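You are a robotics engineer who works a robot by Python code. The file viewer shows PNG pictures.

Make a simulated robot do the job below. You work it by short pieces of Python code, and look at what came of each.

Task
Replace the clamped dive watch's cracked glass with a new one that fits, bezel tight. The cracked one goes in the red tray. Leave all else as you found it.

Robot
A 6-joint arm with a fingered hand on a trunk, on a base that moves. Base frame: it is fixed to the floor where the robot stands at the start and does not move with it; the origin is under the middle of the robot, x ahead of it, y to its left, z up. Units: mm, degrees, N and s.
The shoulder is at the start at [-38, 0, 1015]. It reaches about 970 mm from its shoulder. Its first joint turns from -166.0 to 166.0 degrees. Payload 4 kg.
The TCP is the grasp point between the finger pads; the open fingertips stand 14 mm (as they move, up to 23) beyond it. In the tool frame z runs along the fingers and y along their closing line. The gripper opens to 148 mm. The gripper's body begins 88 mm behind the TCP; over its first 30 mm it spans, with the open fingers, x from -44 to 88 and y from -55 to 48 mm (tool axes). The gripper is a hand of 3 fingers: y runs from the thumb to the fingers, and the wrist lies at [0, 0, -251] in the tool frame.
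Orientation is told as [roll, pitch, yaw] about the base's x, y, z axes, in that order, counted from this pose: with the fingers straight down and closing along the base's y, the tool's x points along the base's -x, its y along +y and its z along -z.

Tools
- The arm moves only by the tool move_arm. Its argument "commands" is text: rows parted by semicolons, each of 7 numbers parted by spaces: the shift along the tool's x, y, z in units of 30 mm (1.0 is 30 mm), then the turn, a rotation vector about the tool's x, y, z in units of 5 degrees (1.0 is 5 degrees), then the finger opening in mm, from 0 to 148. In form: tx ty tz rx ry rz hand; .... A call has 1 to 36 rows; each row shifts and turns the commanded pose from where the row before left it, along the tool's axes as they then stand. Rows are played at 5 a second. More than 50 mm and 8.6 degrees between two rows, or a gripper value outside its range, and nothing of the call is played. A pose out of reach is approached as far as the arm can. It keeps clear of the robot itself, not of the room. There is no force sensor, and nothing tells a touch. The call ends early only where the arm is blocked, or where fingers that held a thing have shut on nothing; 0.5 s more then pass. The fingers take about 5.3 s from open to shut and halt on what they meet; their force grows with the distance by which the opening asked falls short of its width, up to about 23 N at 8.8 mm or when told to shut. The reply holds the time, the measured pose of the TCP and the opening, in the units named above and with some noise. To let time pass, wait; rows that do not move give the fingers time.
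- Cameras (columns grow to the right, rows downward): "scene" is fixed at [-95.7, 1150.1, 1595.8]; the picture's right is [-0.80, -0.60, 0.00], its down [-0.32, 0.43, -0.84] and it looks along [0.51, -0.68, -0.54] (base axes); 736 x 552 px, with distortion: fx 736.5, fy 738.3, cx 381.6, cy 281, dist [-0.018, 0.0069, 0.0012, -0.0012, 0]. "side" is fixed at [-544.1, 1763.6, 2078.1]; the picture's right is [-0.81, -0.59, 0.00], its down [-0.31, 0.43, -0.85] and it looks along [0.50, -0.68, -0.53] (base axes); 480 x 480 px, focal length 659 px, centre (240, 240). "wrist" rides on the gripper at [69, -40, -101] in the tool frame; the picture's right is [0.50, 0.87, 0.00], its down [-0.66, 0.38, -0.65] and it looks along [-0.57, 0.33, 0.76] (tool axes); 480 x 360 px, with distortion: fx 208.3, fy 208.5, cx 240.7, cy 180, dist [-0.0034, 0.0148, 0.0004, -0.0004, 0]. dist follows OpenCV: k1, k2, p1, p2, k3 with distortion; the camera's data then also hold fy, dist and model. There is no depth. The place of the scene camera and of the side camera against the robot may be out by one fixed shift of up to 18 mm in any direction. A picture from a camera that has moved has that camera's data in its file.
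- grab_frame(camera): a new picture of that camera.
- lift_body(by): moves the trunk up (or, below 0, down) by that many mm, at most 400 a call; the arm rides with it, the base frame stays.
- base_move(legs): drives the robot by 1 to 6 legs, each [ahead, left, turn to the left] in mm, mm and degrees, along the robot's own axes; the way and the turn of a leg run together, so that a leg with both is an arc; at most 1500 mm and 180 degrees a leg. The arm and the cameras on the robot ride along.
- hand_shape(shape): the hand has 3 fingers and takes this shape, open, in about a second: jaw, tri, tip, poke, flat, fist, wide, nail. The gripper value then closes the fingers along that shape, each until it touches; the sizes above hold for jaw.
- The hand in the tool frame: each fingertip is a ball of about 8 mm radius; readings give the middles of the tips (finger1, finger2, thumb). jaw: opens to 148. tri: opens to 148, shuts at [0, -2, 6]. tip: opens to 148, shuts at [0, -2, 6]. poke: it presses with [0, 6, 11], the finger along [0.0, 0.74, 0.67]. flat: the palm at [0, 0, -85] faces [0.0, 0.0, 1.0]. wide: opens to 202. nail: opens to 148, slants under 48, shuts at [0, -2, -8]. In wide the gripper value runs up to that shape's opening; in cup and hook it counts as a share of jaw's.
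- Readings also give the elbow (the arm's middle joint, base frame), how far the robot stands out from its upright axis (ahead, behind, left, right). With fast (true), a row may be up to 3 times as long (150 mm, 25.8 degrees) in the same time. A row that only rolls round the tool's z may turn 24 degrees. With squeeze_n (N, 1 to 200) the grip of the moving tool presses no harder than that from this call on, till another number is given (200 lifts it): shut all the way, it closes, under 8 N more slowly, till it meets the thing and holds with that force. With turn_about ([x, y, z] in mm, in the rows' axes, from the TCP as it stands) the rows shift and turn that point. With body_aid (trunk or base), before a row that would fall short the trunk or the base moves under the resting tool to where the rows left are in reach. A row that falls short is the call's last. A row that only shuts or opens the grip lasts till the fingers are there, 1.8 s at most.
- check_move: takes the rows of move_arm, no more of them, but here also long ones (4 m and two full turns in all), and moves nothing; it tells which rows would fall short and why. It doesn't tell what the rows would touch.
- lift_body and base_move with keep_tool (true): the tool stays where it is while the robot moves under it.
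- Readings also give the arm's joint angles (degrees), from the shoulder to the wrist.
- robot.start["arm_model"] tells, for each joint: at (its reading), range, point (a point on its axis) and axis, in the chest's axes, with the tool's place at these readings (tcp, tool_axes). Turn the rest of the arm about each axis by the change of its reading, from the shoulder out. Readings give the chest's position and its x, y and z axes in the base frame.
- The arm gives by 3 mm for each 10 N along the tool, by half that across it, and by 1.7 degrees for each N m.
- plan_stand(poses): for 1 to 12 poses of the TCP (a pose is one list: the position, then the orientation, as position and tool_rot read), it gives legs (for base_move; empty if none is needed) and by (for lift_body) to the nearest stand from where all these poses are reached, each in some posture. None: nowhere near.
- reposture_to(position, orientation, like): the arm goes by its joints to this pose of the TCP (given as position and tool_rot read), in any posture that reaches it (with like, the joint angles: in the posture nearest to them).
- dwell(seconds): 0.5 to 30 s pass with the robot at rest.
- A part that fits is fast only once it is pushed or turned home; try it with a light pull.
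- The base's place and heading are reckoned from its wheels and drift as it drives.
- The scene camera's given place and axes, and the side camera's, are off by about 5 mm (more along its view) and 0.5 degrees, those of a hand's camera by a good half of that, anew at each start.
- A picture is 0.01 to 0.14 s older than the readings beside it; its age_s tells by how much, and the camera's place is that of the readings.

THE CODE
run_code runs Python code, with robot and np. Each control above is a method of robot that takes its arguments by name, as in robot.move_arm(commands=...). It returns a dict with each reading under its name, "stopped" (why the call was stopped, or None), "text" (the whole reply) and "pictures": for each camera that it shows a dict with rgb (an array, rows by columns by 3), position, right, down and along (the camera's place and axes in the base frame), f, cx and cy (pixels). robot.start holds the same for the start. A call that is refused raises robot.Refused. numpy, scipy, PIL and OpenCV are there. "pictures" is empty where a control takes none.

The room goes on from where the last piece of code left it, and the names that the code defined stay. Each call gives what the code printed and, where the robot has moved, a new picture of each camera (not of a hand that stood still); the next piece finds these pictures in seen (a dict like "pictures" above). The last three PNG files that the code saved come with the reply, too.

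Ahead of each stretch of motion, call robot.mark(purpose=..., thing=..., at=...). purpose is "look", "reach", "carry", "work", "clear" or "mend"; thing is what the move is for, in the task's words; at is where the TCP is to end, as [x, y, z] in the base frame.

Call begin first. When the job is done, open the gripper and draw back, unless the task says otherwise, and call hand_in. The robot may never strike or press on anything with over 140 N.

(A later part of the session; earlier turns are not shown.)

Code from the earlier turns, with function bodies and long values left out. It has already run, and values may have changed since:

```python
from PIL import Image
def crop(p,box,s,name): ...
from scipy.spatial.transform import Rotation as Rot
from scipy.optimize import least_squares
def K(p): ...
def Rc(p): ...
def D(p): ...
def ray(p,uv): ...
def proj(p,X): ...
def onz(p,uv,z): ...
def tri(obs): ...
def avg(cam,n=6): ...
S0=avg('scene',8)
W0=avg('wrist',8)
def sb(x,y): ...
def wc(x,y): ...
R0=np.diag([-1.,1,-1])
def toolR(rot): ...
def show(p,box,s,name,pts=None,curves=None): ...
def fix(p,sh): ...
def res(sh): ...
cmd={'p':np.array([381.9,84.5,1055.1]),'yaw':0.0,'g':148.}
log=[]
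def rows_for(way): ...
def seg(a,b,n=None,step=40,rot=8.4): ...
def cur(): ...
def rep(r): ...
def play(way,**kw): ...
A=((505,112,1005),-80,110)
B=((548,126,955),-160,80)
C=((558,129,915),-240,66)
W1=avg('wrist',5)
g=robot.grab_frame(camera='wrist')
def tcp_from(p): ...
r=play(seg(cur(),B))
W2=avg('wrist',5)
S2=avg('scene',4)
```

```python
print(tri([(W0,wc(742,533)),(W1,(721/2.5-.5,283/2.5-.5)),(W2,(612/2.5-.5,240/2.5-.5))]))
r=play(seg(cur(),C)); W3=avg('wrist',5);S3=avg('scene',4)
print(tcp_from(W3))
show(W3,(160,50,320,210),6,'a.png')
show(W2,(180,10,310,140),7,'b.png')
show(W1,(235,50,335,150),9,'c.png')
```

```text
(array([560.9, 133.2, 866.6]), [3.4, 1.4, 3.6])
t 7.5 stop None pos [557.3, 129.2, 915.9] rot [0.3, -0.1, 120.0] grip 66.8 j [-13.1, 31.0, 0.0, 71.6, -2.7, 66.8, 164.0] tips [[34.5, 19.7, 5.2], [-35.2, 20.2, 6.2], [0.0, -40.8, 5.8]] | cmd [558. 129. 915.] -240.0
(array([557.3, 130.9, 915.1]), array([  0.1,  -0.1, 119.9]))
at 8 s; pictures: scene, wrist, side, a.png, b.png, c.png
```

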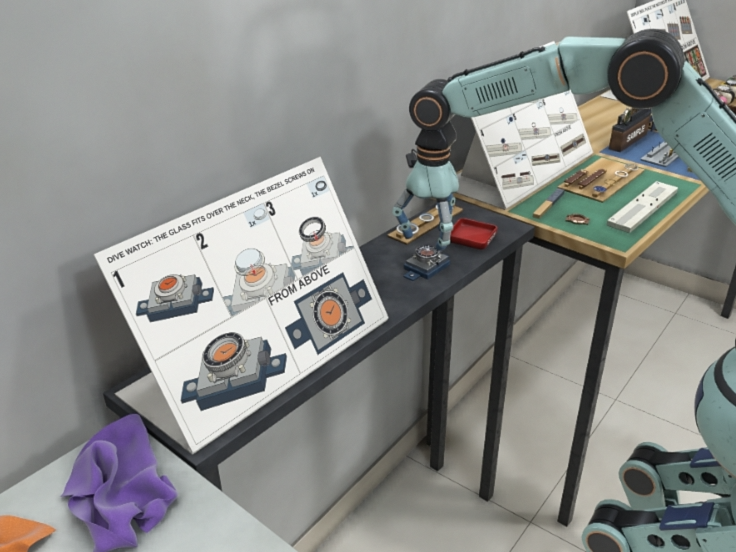

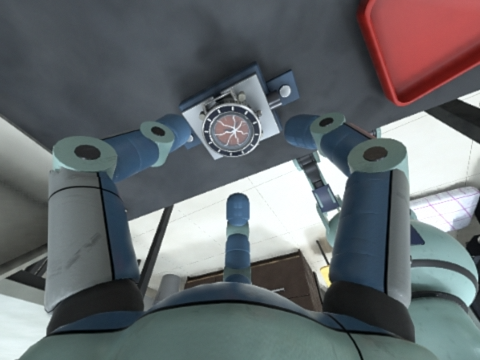

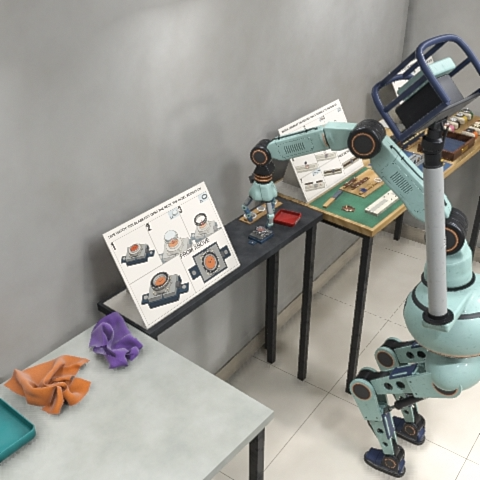

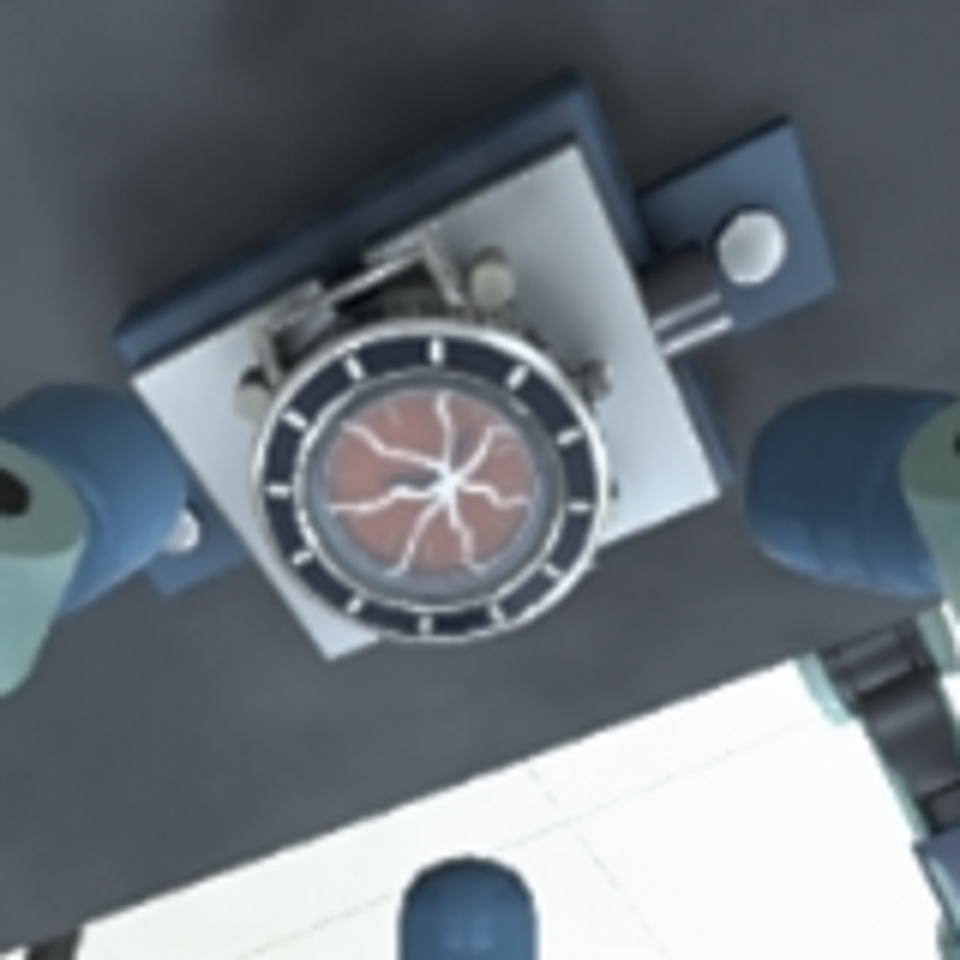

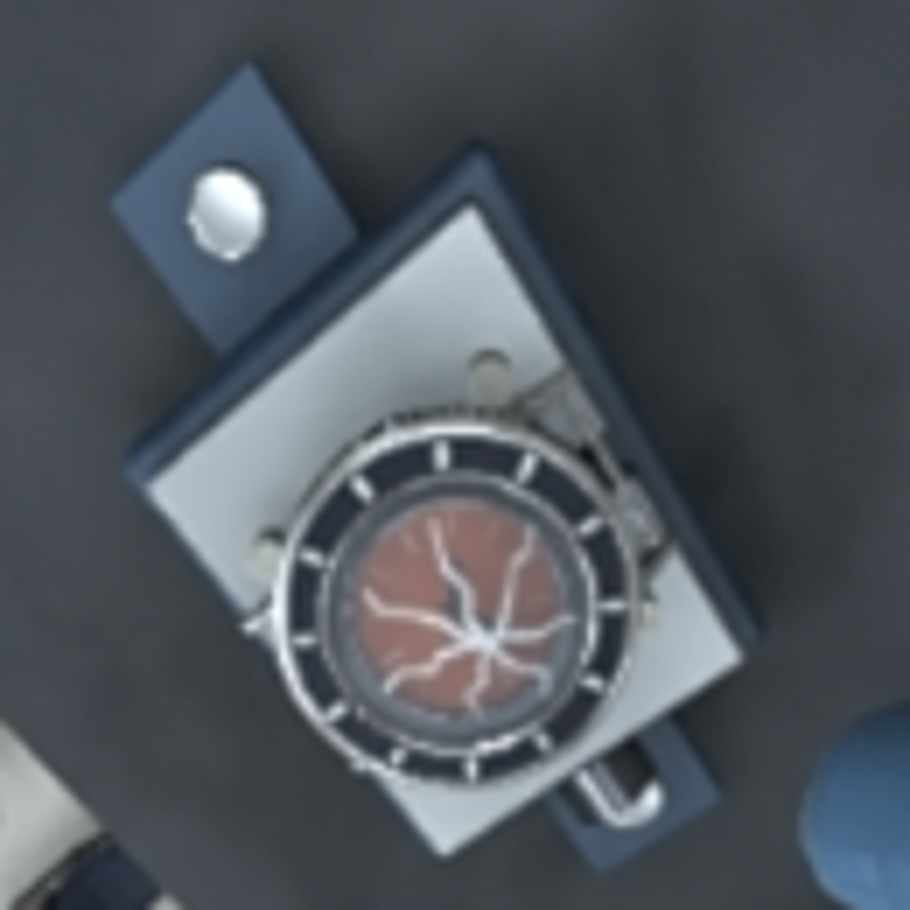

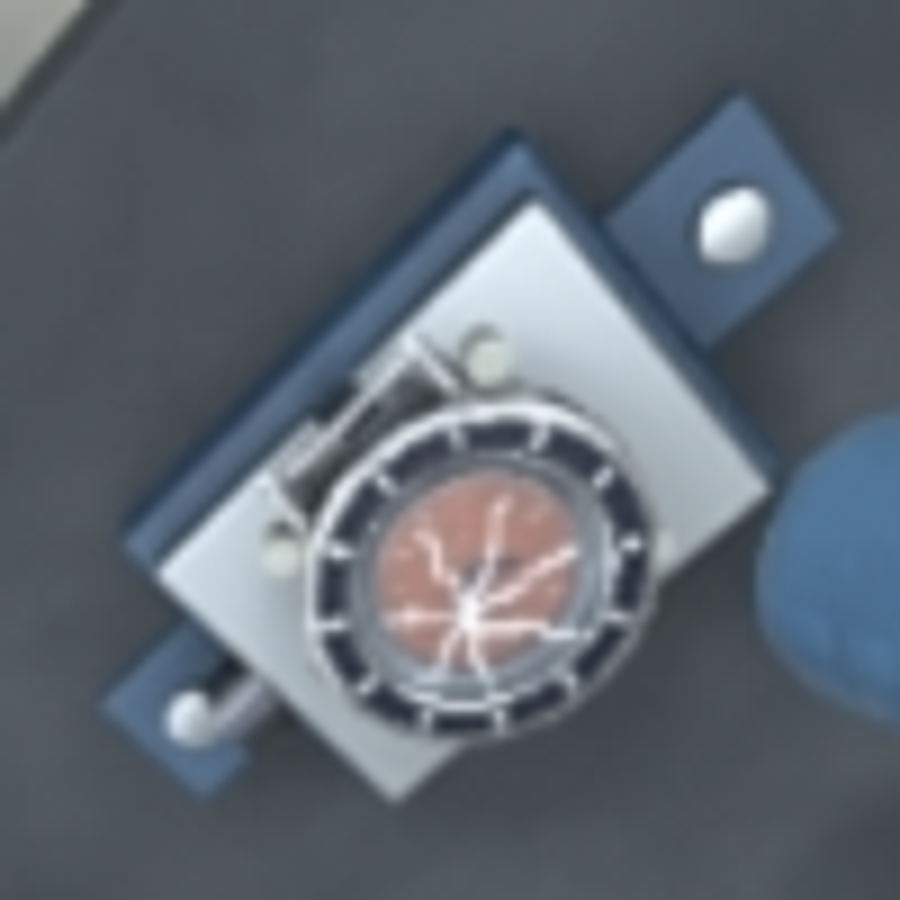

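```python
def cv(box,s): return lambda x,y:(box[0]+x/s-.5,box[1]+y/s-.5)
c0=wc;c1=cv((235,50),9);c2=cv((180,10),7);c3=cv((160,50),6);cf=cv((0,0),2.5)
views=[W0,W1,W2,W3]
OBS={'NL':{0:c0(877,495),1:c1(538,201),2:c2(146,490),3:c3(331,659)},
'NR':{0:c0(697,397),1:c1(158,572),2:c2(443,857),3:c3(720,492)},
'FL':{0:c0(797,588),1:c1(771,488),2:c2(472,205),3:c3(132,382)},
'FR':{0:c0(620,510),1:c1(397,802),2:c2(745,657),3:c3(576,146)},
'boltL':{0:c0(876,535),1:c1(735,228),2:c2(227,213)},
'boltR':{0:c0(616,406),1:c1(190,718),3:c3(751,246)},
'tLn':{1:c1(741,92),2:c2(110,203)},'tLf':{1:c1(841,231),2:c2(249,62)},
'tRn':{1:c1(101,705),2:c2(603,873),3:c3(837,285)},'tRf':{1:c1(205,798),2:c2(720,797),3:c3(790,122)},
'crack':{0:c0(727,541),1:c1(470,612),2:c2(484,641),3:c3(448,483)},
'bn':{0:c0(531,572),1:cf(742,402),2:cf(861,174)},'bf':{0:c0(475,658),1:cf(789,446),2:cf(1020,69)},
'tc':{0:cf(116,88),1:cf(333,475)}}
MK={1:[c1(*a) for a in [(458,440),(540,439),(604,477),(632,543),(620,620),(572,684),(500,720),(425,719),(365,686),(334,624),(340,550),(386,484)]],
2:[c2(*a) for a in [(442,456),(527,468),(590,526),(612,605),(593,682),(544,742),(473,768),(398,757),(336,712),(303,640),(313,557),(364,489)]],
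3:[c3(*a) for a in [(437,351),(517,377),(568,437),(580,507),(553,571),(497,614),(426,624),(355,606),(302,557),(280,490),(296,420),(354,368)]]}
def corr(p,m,e=None):
    q=dict(p);R=Rc(p);pos=p['position']+R.T@m[:3];R=Rot.from_rotvec(np.radians(m[3:6])).as_matrix()@R
    if e is not None:
        pos=pos+e[:3];R=Rot.from_rotvec(np.radians(e[3:6])).as_matrix()@R
    q['position']=pos;q['right'],q['down'],q['along']=R;return q
names=list(OBS)
X0=np.array([tri([(views[i],uv) for i,uv in OBS[n].items()])[0] for n in names])
def unpack(x): 
    nv=len(views);return x[:6],x[6:6+6*nv].reshape(nv,6),x[6+6*nv:11+6*nv],x[11+6*nv:].reshape(-1,3)
ang={}
for i in MK:
    Q=np.array([onz(views[i],uv,872) for uv in MK[i]]);c=Q.mean(0);a=np.degrees(np.arctan2(Q[:,1]-c[1],Q[:,0]-c[0]));ang[i]=a;print(i,c,np.linalg.norm(Q-c,axis=1).mean(),a%30)
ph=np.degrees(np.angle(np.mean(np.exp(1j*np.radians(ang[3]*12)))))/12
kk={i:np.round((ang[i]-ph)/30) for i in MK}
def resB(x):
    m,e,c,X=unpack(x);V=[corr(v,m,e[i]) for i,v in enumerate(views)];r=[]
    for j,n in enumerate(names):
        for i,uv in OBS[n].items(): r+=list((proj(V[i],X[j])[0]-uv)/0.35)
    for i in MK:
        a=np.radians(c[4]+30*kk[i]);Q=np.c_[c[0]+c[3]*np.cos(a),c[1]+c[3]*np.sin(a),np.full(len(a),c[2])]
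        r+=list(((proj(V[i],Q)-MK[i])/0.25).ravel())
    r+=list(m[:3]/3)+list(m[3:]/0.3)+list((e[:,:3]/0.4).ravel())+list((e[:,3:]/0.08).ravel())
    return np.array(r)
sol=least_squares(resB,np.r_[np.zeros(30),559,130,872,19,ph,X0.ravel()],loss='soft_l1')
m,e,c,X=unpack(sol.x);np.set_printoptions(precision=2)
sd=np.sqrt(np.diag(np.linalg.inv(sol.jac.T@sol.jac)))
print('mount',m,sd[:6]);print(e);print('bezel',c,sd[30:35]);print(np.sqrt(np.mean(sol.fun**2)))
for n,x in zip(names,X):print(n,x)
for v,rr in zip(views,[robot.start]+log):
    q=corr(v,m);T=toolR(rr['tool_rot']);print(T.T@(v['position']-rr['position']),T.T@(q['position']-rr['position']))
```

```text
1 [559.  131.8 872. ] 19.29179751766112 [26.2 26.  26.3 26.7 25.9 25.9 25.5 25.2 25.5 25.2 25.3 25.8]
2 [560.  136.1 872. ] 19.149338739678075 [26.1 26.1 25.9 26.3 26.5 26.5 26.7 26.3 26.2 26.4 26.1 25.9]
3 [563.5 135.7 872. ] 19.200798042732888 [25.9 26.  26.  26.5 26.3 26.1 26.3 26.1 26.1 26.1 26.4 26.4]
mount [ 2.72 -0.54 -0.42  0.18 -0.02  0.03] [0.67 2.13 2.4  0.15 0.17 0.22]
[[ 0.04 -0.03  0.05  0.01  0.02  0.  ]
 [-0.04  0.2  -0.05 -0.02 -0.03  0.02]
 [-0.06 -0.19  0.06  0.02  0.01 -0.01]
 [ 0.06  0.03 -0.06 -0.01  0.   -0.01]]
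bezel [561.77 133.68 870.73  19.37  -3.82] [0.4  0.4  3.32 0.15 0.28]
0.4868135513043219
NL [538.15 167.71 853.72]
NR [533.68 102.73 852.49]
FL [589.22 164.53 853.69]
FR [585.3   99.53 853.69]
boltL [564.87 181.65 839.97]
boltR [558.26  85.37 839.01]
tLn [553.9  191.74 837.06]
tLf [576.95 190.31 837.69]
tRn [546.56  76.95 836.98]
tRf [569.46  75.26 836.78]
crack [563.1  130.23 872.  ]
bn [643.16  85.5  837.61]
bf [694.75  82.26 838.53]
tc [ 469.96 -147.58  830.32]
[  67.63  -37.92 -100.6 ] [  69.6   -35.91 -100.56]
[ 68.91 -37.49 -99.88] [ 70.86 -35.48 -99.84]
[ 68.7  -40.17 -98.67] [ 70.65 -38.15 -98.64]
[  67.59  -40.25 -100.43] [  69.55  -38.24 -100.39]
at 8 s; pictures: none, as the robot has not moved
```

```python
XX=dict(zip(names,X));M=m.copy()
def circ(c,r,n=48):
    a=np.linspace(0,2*np.pi,n,endpoint=False);return np.c_[c[0]+r*np.cos(a),c[1]+r*np.sin(a),np.full(n,c[2])]
def ball(p,c,r=8,n=32):
    d=c-p['position'];d/=np.linalg.norm(d);u=np.cross(d,[0,0,1.]);u/=np.linalg.norm(u);v=np.cross(d,u)
    a=np.linspace(0,2*np.pi,n,endpoint=False);return proj(p,c+r*(np.outer(np.cos(a),u)+np.outer(np.sin(a),v)))
def tipsW(r): return np.array(r['position'])+np.array(r['fingertips'])@toolR(r['tool_rot']).T
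so={'NL':sb(405,598),'FL':sb(250,533),'NR':sb(553,500),'boltL':sb(293,628),'bn':sb(260,406),'bf':sb(123,349)}
def rs(x):
    q=corr(S0,x);return np.r_[np.concatenate([(proj(q,XX[n])[0]-uv)/.4 for n,uv in so.items()]),(proj(q,c[:3])[0]-sb(403,467))/.4,x[:3]/12,x[3:]/.5]
xs=least_squares(rs,np.zeros(6));print(xs.x,xs.fun)
Sq=corr(S3,xs.x)
show(Sq,(385,190,475,290),10,'a.png',proj(Sq,X),[ball(Sq,t) for t in tipsW(log[-1])]+[proj(Sq,circ(c,22.5))])
Wq=corr(W3,M)
show(Wq,(140,70,340,240),5.5,'b.png',None,[ball(Wq,t) for t in tipsW(log[-1])]+[proj(Wq,circ(c,22.5))])
Sq2=corr(S2,xs.x)
show(Sq2,(395,170,485,270),10,'c.png',proj(Sq,X),[ball(Sq2,t) for t in tipsW(log[-2])])
```

```text
[ 0.57  9.09  7.72  0.59  0.15 -0.29] [-0.18 -0.55  1.75 -0.25 -1.17  1.42 -0.53  0.99 -0.14  0.5  -0.04 -0.27
  0.29 -1.76  0.05  0.76  0.64  1.19  0.29 -0.58]
at 8 s; pictures: a.png, b.png, c.png
```

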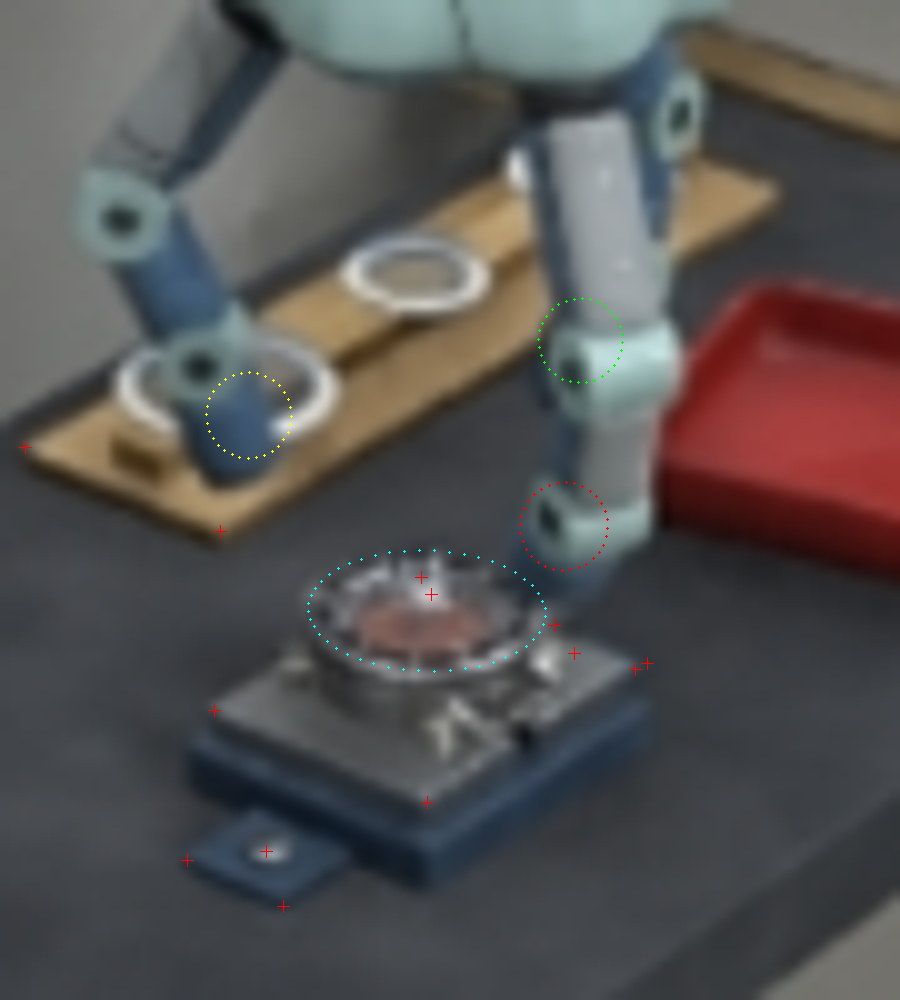

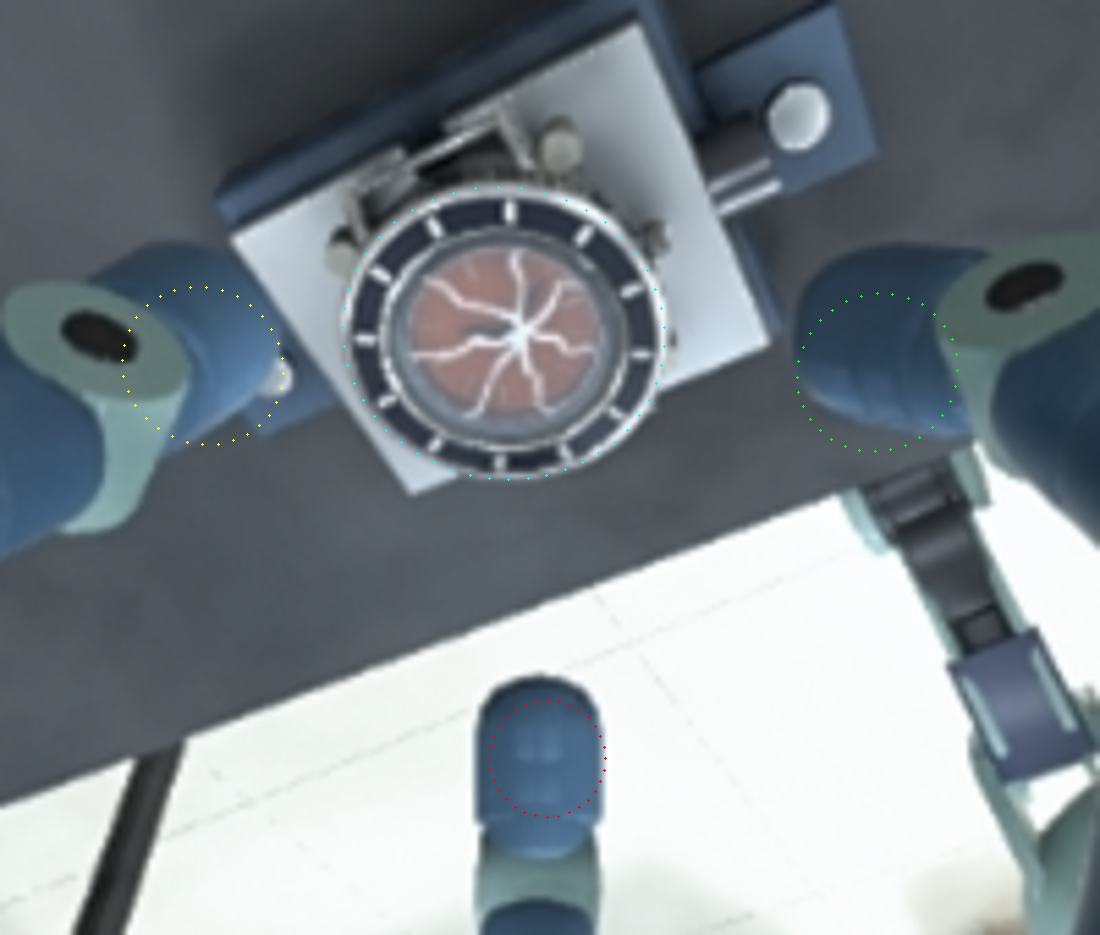

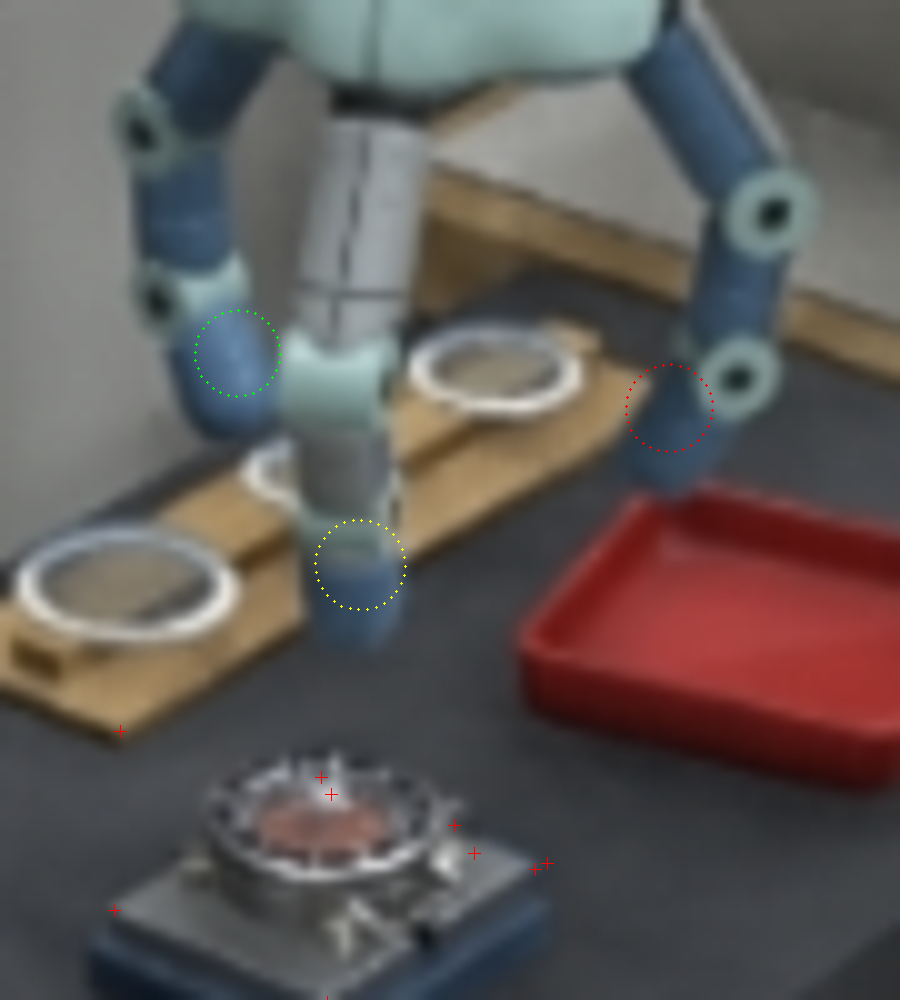

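```python
reads=[robot.start]+log
# camera axes in tool frame (given), corrected by mount rotation
Rt=np.mean([Rc(v)@toolR(rr['tool_rot']) for v,rr in zip(views,reads)],0);u,s,vt=np.linalg.svd(Rt);Rt=u@vt;print(np.round(Rt,4).tolist())
Rtc=Rot.from_rotvec(np.radians(M[3:])).as_matrix()@Rt
def toolcam(v,pos):
    q=dict(v);q['position']=np.array(pos,float);q['right'],q['down'],q['along']=Rtc;return q
def tipsT(g,z=5.7):
    r=g/2+8;return np.array([[r*.866,r*.5,z],[-r*.866,r*.5,z],[0,-r,z]])
def mosaic(pos,name,rad=8):
    big=Image.new('RGB',(1200,1200))
    for i,(v,rr) in enumerate(zip(views,reads)):
        ft=np.array(rr['fingertips']);g=2*(np.linalg.norm(ft[:,:2],axis=1).mean()-8)
        q=toolcam(v,pos)
        for j,t in enumerate(tipsT(g)):
            uv=proj(q,t)[0];h=32 if j!=1 else 24
            box=(int(uv[0]-h),int(uv[1]-h*.75),int(uv[0]-h)+2*h,int(uv[1]-h*.75)+int(h*1.5))
            show(q,box,200/h,'t.jpg',[uv],[ball(q,t,rad)]);big.paste(Image.open('t.jpg'),(400*j,300*i))
    big.save(name)
mosaic([70.2,-37,-107],'a.png')
```

```text
[[0.4996, 0.8663, 0.0012], [-0.6553, 0.3788, -0.6536], [-0.5666, 0.3257, 0.7569]]
at 8 s; pictures: a.png
```

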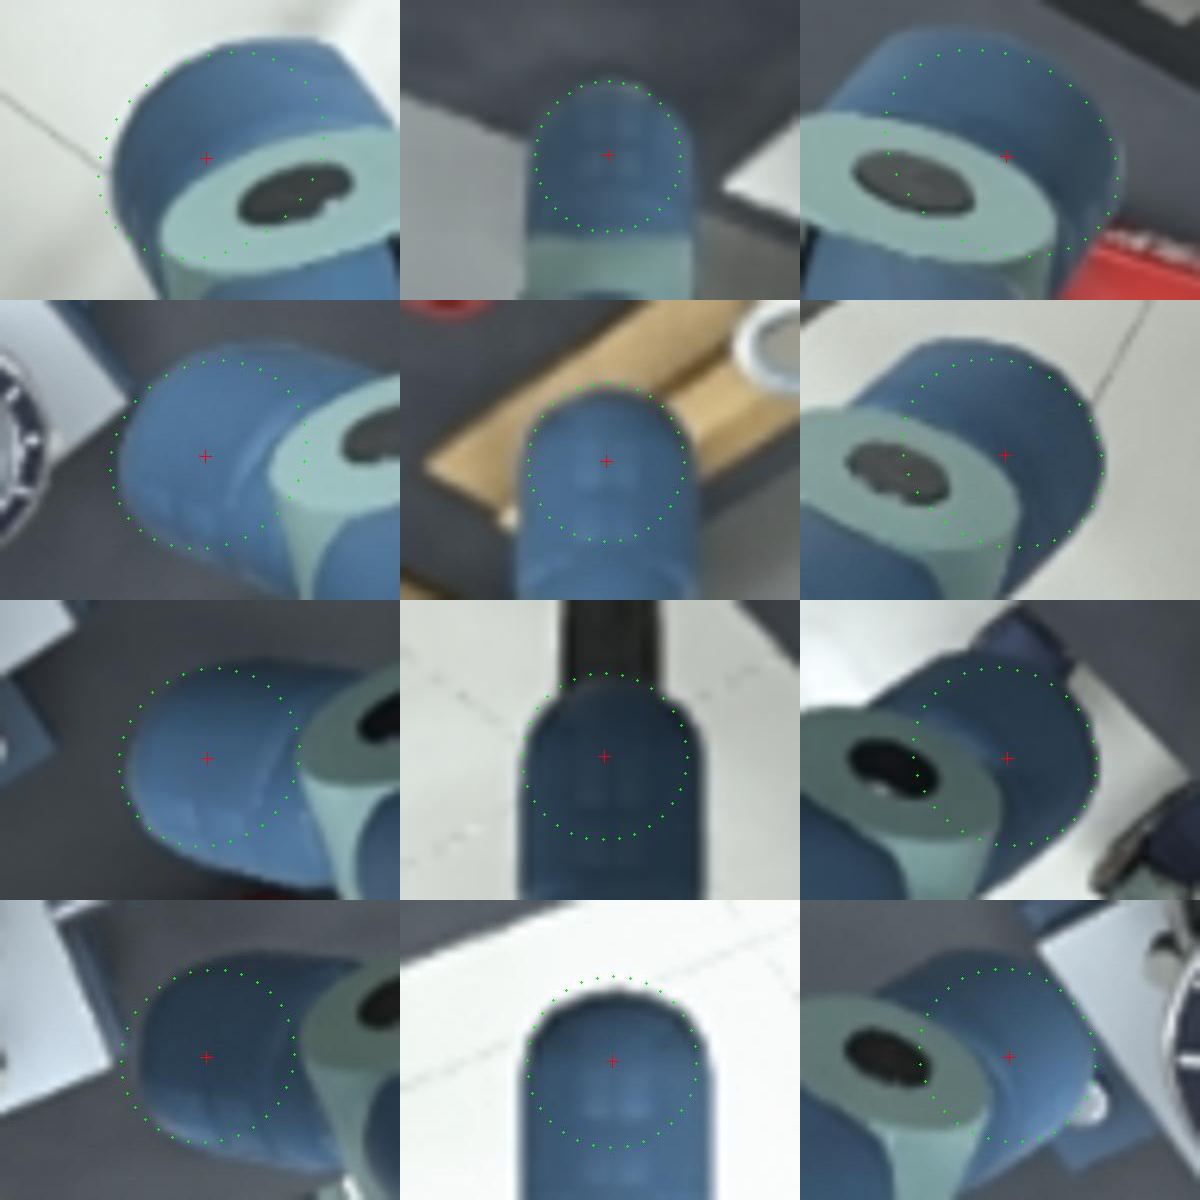

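```python
DZ=np.array([0,0,6.3])
def cam(p,e_=None):
    q=corr(p,M,e_);q['position']=q['position']+DZ;return q
V=[cam(v,e[i]) for i,v in enumerate(views)]
WC=np.array([c[0],c[1],c[2]+6.3]);print(WC)
def pr(n,o):
    X_,r_=tri(o);print(n,X_,r_,'rad',np.linalg.norm(X_[:2]-WC[:2]))
pr('pegFL',[(V[2],c2(488,374)),(V[3],c3(254,399))])
pr('pegNL',[(V[1],c1(488,357)),(V[2],c2(268,559)),(V[0],c0(820,493))])
pr('lugN',[(V[1],c1(413,343)),(V[2],c2(245,629))])
for i,(box,s,nm) in {1:((250,75,325,145),14,'a.png'),2:((205,52,290,132),13,'b.png'),3:((190,80,275,165),12,'c.png')}.items():
    show(V[i],box,s,nm,None,[proj(V[i],circ(WC,22.7)),proj(V[i],circ(WC-[0,0,7],22.7))])
```

```text
[561.77 133.68 877.03]
pegFL [580.27 150.41 863.76] [0.1, 0.1] rad 24.947186439141365
pegNL [545.43 151.65 862.54] [1.0, 0.7, 0.8] rad 24.284774586053505
lugN [536.9  147.63 865.11] [0.3, 0.3] rad 28.5155129427823
at 8 s; pictures: a.png, b.png, c.png
```

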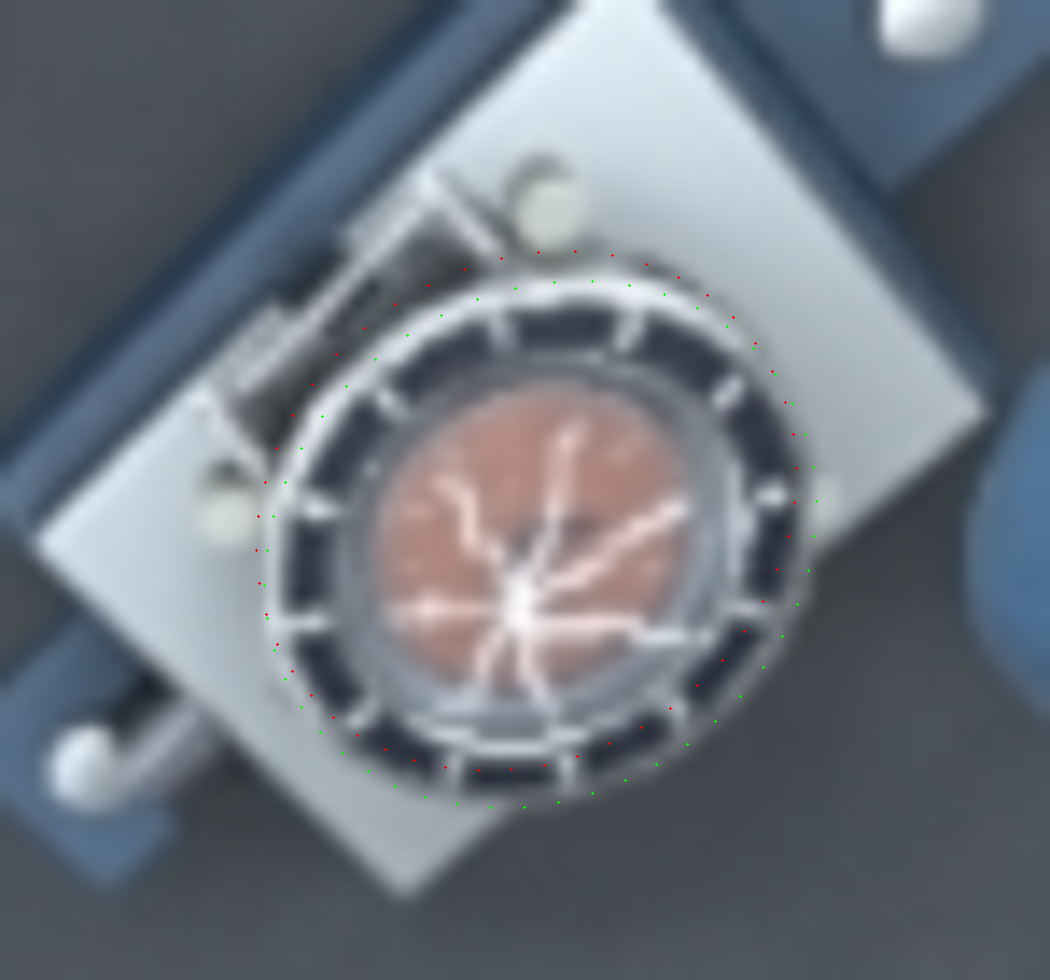

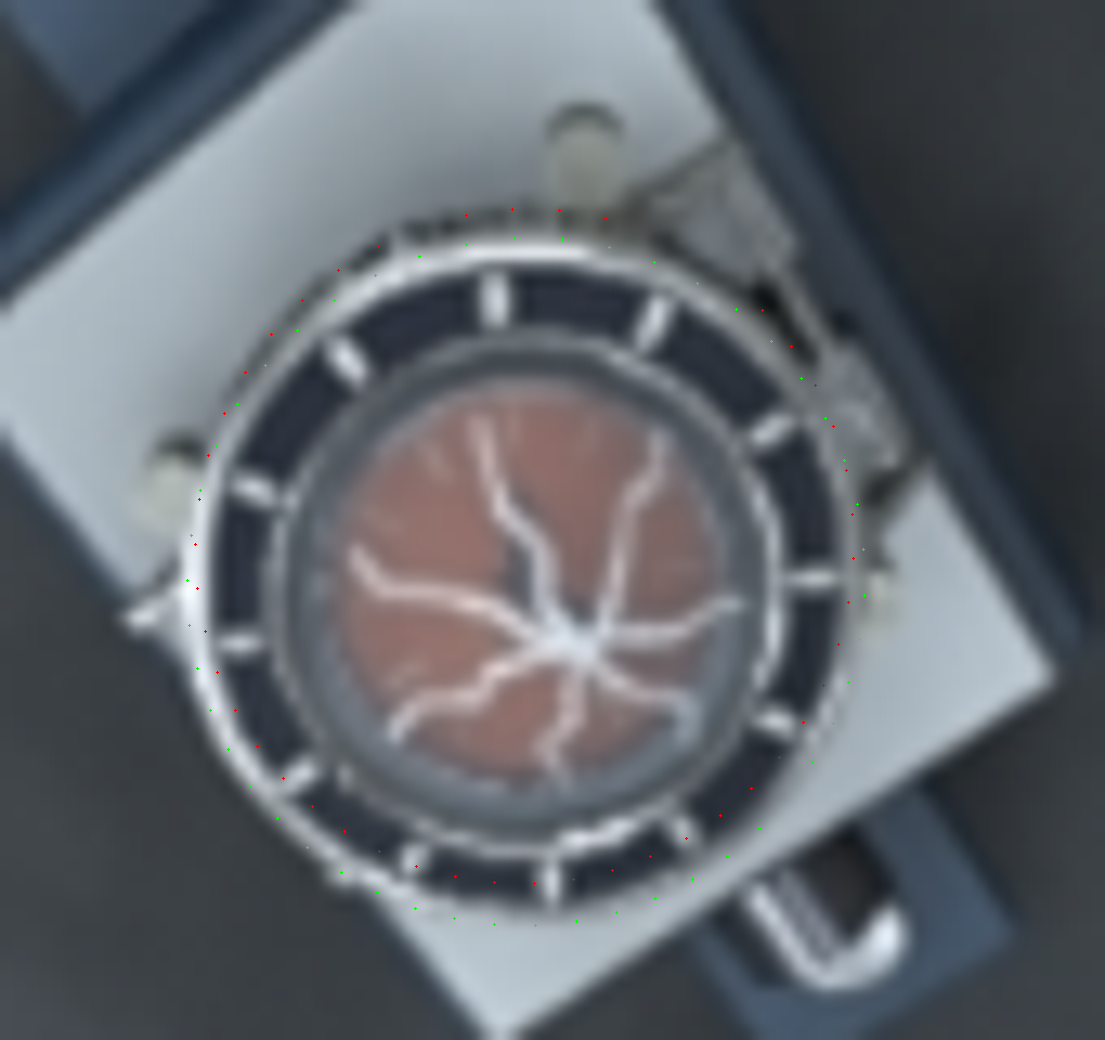

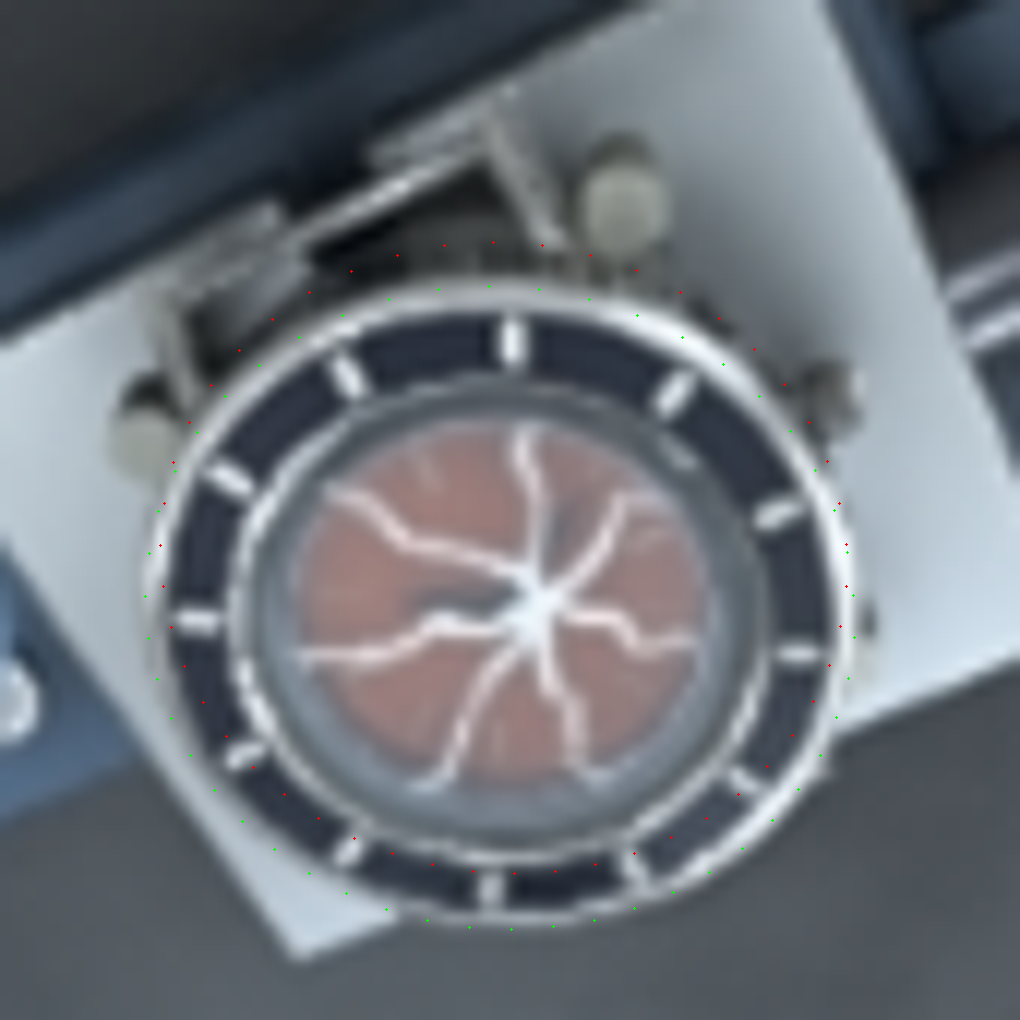

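```python
CT=np.array([70.2,-37.1,-106.3])
def tcp(q):
    T=Rc(q).T@Rtc
    return q['position']-T@CT, Rot.from_matrix(T@R0).as_euler('xyz',degrees=True)
for v in views: print(tcp(cam(v)))
robot.mark(purpose='reach',thing='bezel',at=[562,134,880])
a=((561.8,133.3,897),-240,60);b=((561.9,133.3,880),-240,56)
r=play(seg(cur(),a,1)+seg(a,b,2))
W4=cam(avg('wrist',5));S4=avg('scene',4);print(tcp(W4))
show(W4,(160,100,320,230),7,'a.png',None,[proj(W4,circ(WC,22.7)),proj(W4,circ(WC-[0,0,7],22.7))])
show(S4,(385,200,475,290),10,'b.png')
```

```text
(array([ 382.42,   85.69, 1055.84]), array([ 0.02, -0.06,  0.04]))
(array([ 503.08,  113.23, 1004.2 ]), array([ -0.02,   0.21, -80.38]))
(array([548.2 , 127.57, 954.74]), array([  -0.03,   -0.08, -160.08]))
(array([558.29, 130.52, 916.13]), array([  0.13,  -0.07, 119.92]))
t 8.6 stop None pos [560.2, 132.3, 879.6] rot [0.2, -0.2, 120.1] grip 55.0 j [-13.2, 33.8, 0.0, 72.7, -2.8, 63.0, 164.2] tips [[31.2, 18.1, 6.0], [-30.6, 17.9, 6.0], [-0.6, -35.7, 5.4]] | cmd [561.9 133.3 880. ] -240.0
(array([561.15, 134.99, 879.59]), array([  0.32,  -0.17, 120.1 ]))
at 9 s; pictures: scene, wrist, side, a.png, b.png
```

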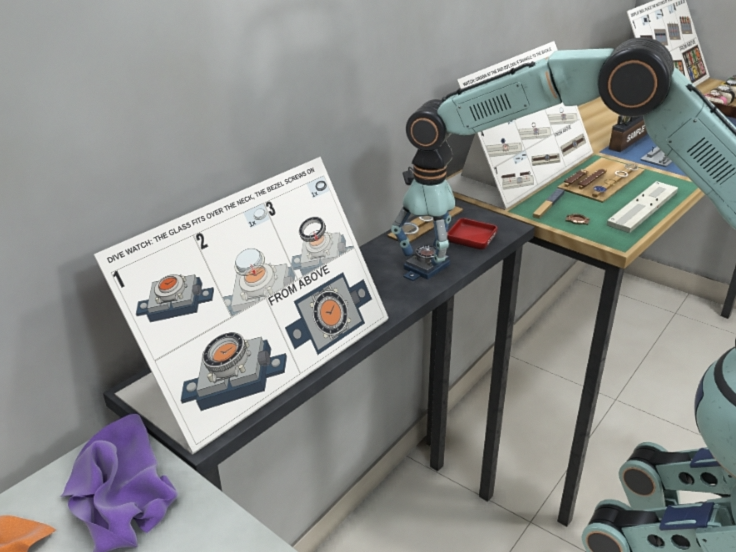

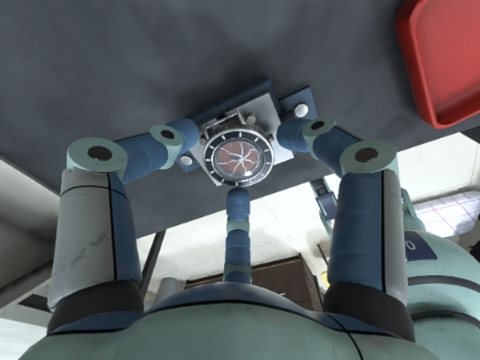

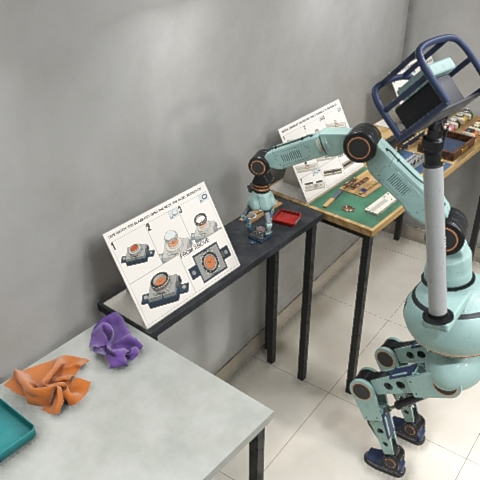

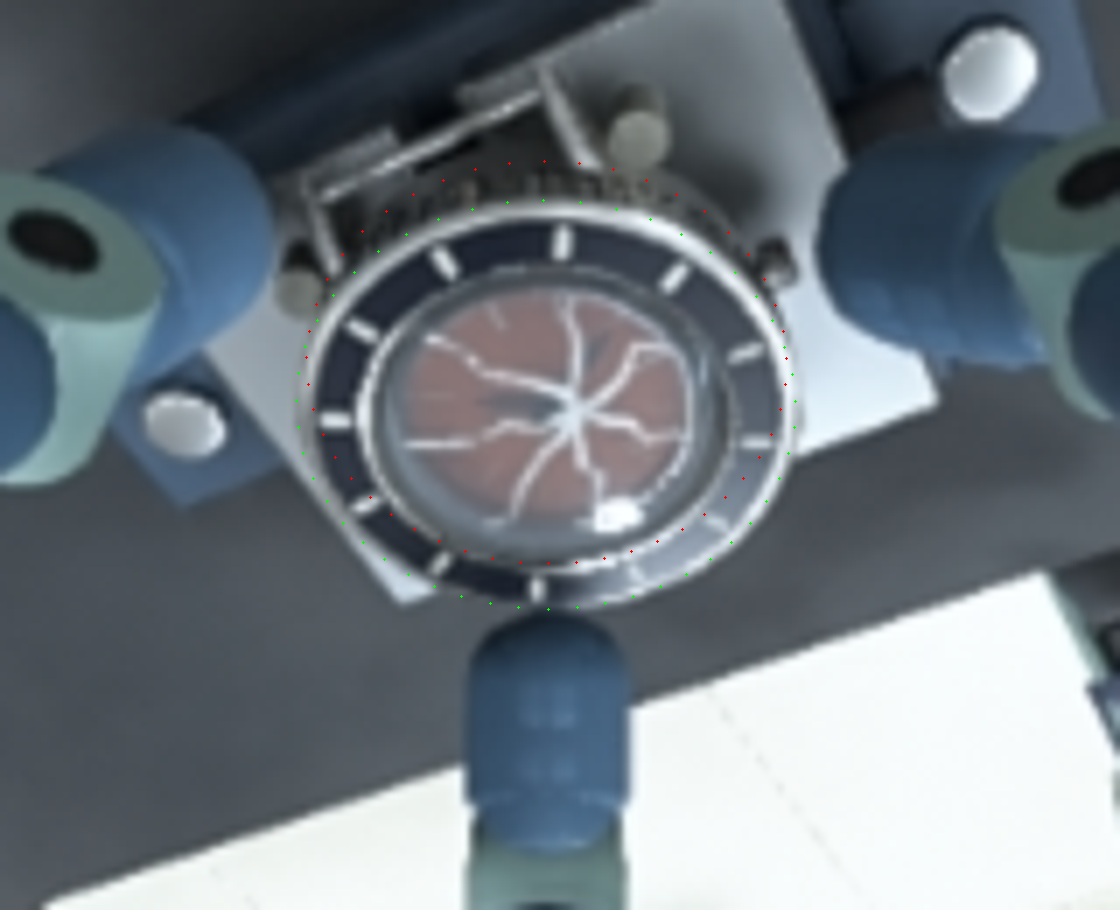

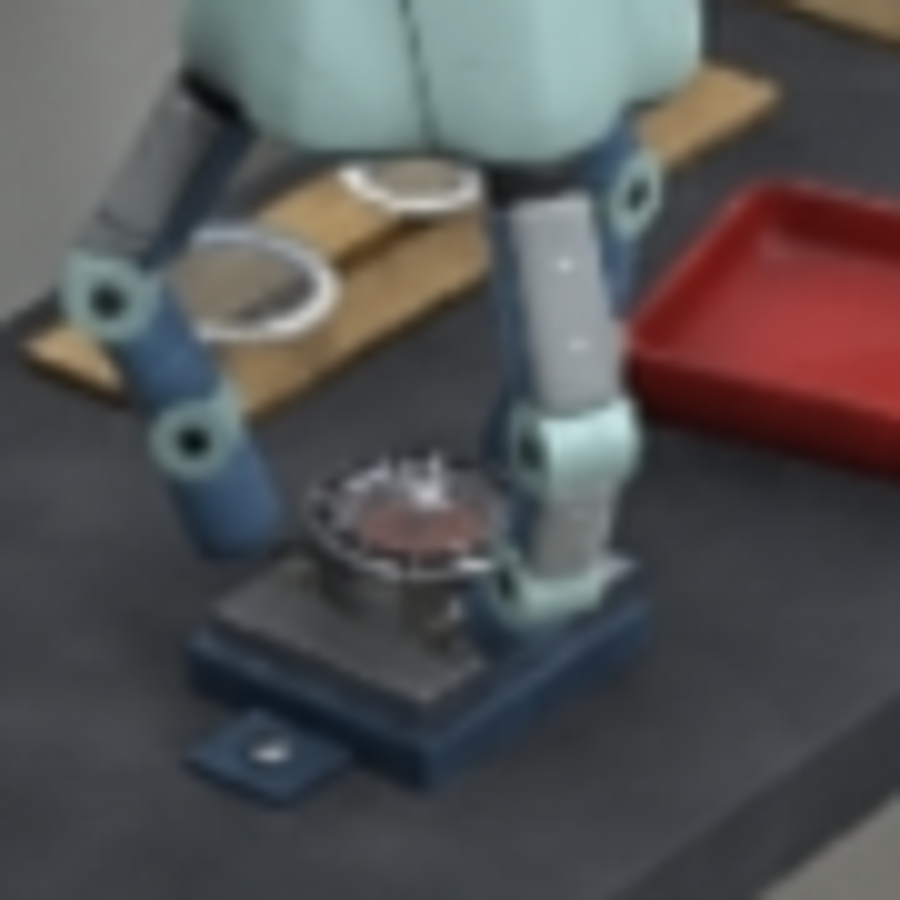

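```python
r=play([((562.1,132.9,880),-240,50),((562.1,132.9,880),-240,0)])
W5=cam(avg('wrist',4));S5=avg('scene',3);print(tcp(W5))
show(W5,(160,100,320,230),7,'a.png',None,[proj(W5,circ(WC,22.7)),proj(W5,circ(WC-[0,0,7],22.7))])
show(S5,(385,200,475,290),10,'b.png')
print(r['text'])
```

```text
t 9.8 stop None pos [561.8, 132.3, 878.9] rot [0.3, -0.3, 120.1] grip 44.8 j [-13.2, 33.9, 0.0, 72.6, -2.7, 63.0, 164.1] tips [[25.0, 14.4, 4.5], [-24.1, 12.6, 4.0], [0.1, -27.1, 4.9]] | cmd [562.1 132.9 880. ] -240
(array([562.59, 133.95, 879.75]), array([  0.33,  -0.31, 120.15]))
clock: 9.8
position: [561.8, 132.3, 878.9]
tool_rot: [0.3, -0.3, 120.1]
grip_width: 44.8
shape: jaw
fingertips: [[25.0, 14.4, 4.5], [-24.1, 12.6, 4.0], [0.1, -27.1, 4.9]]
joint angles: [-13.2, 33.9, 0.0, 72.6, -2.7, 63.0, 164.1]
elbow: [246.3, 54.0, 1254.8]
joints allow a turn about the tool's z of: [0.0, -330.0]
trunk travel left (down, up): [-165.0, 152.0]
robot x, y, heading: [-2.3, 1.0, 0.0]
stands out: [657.0, 314.0, 348.0, 260.0]
chest position: [-67.4, 1.3, 1020.4]
chest axes: [[0.9816, 0.0, -0.191], [0.0, 1.0, 0.0], [0.191, 0.0, 0.9816]]
at 10 s; pictures: scene, wrist, side, a.png, b.png
```

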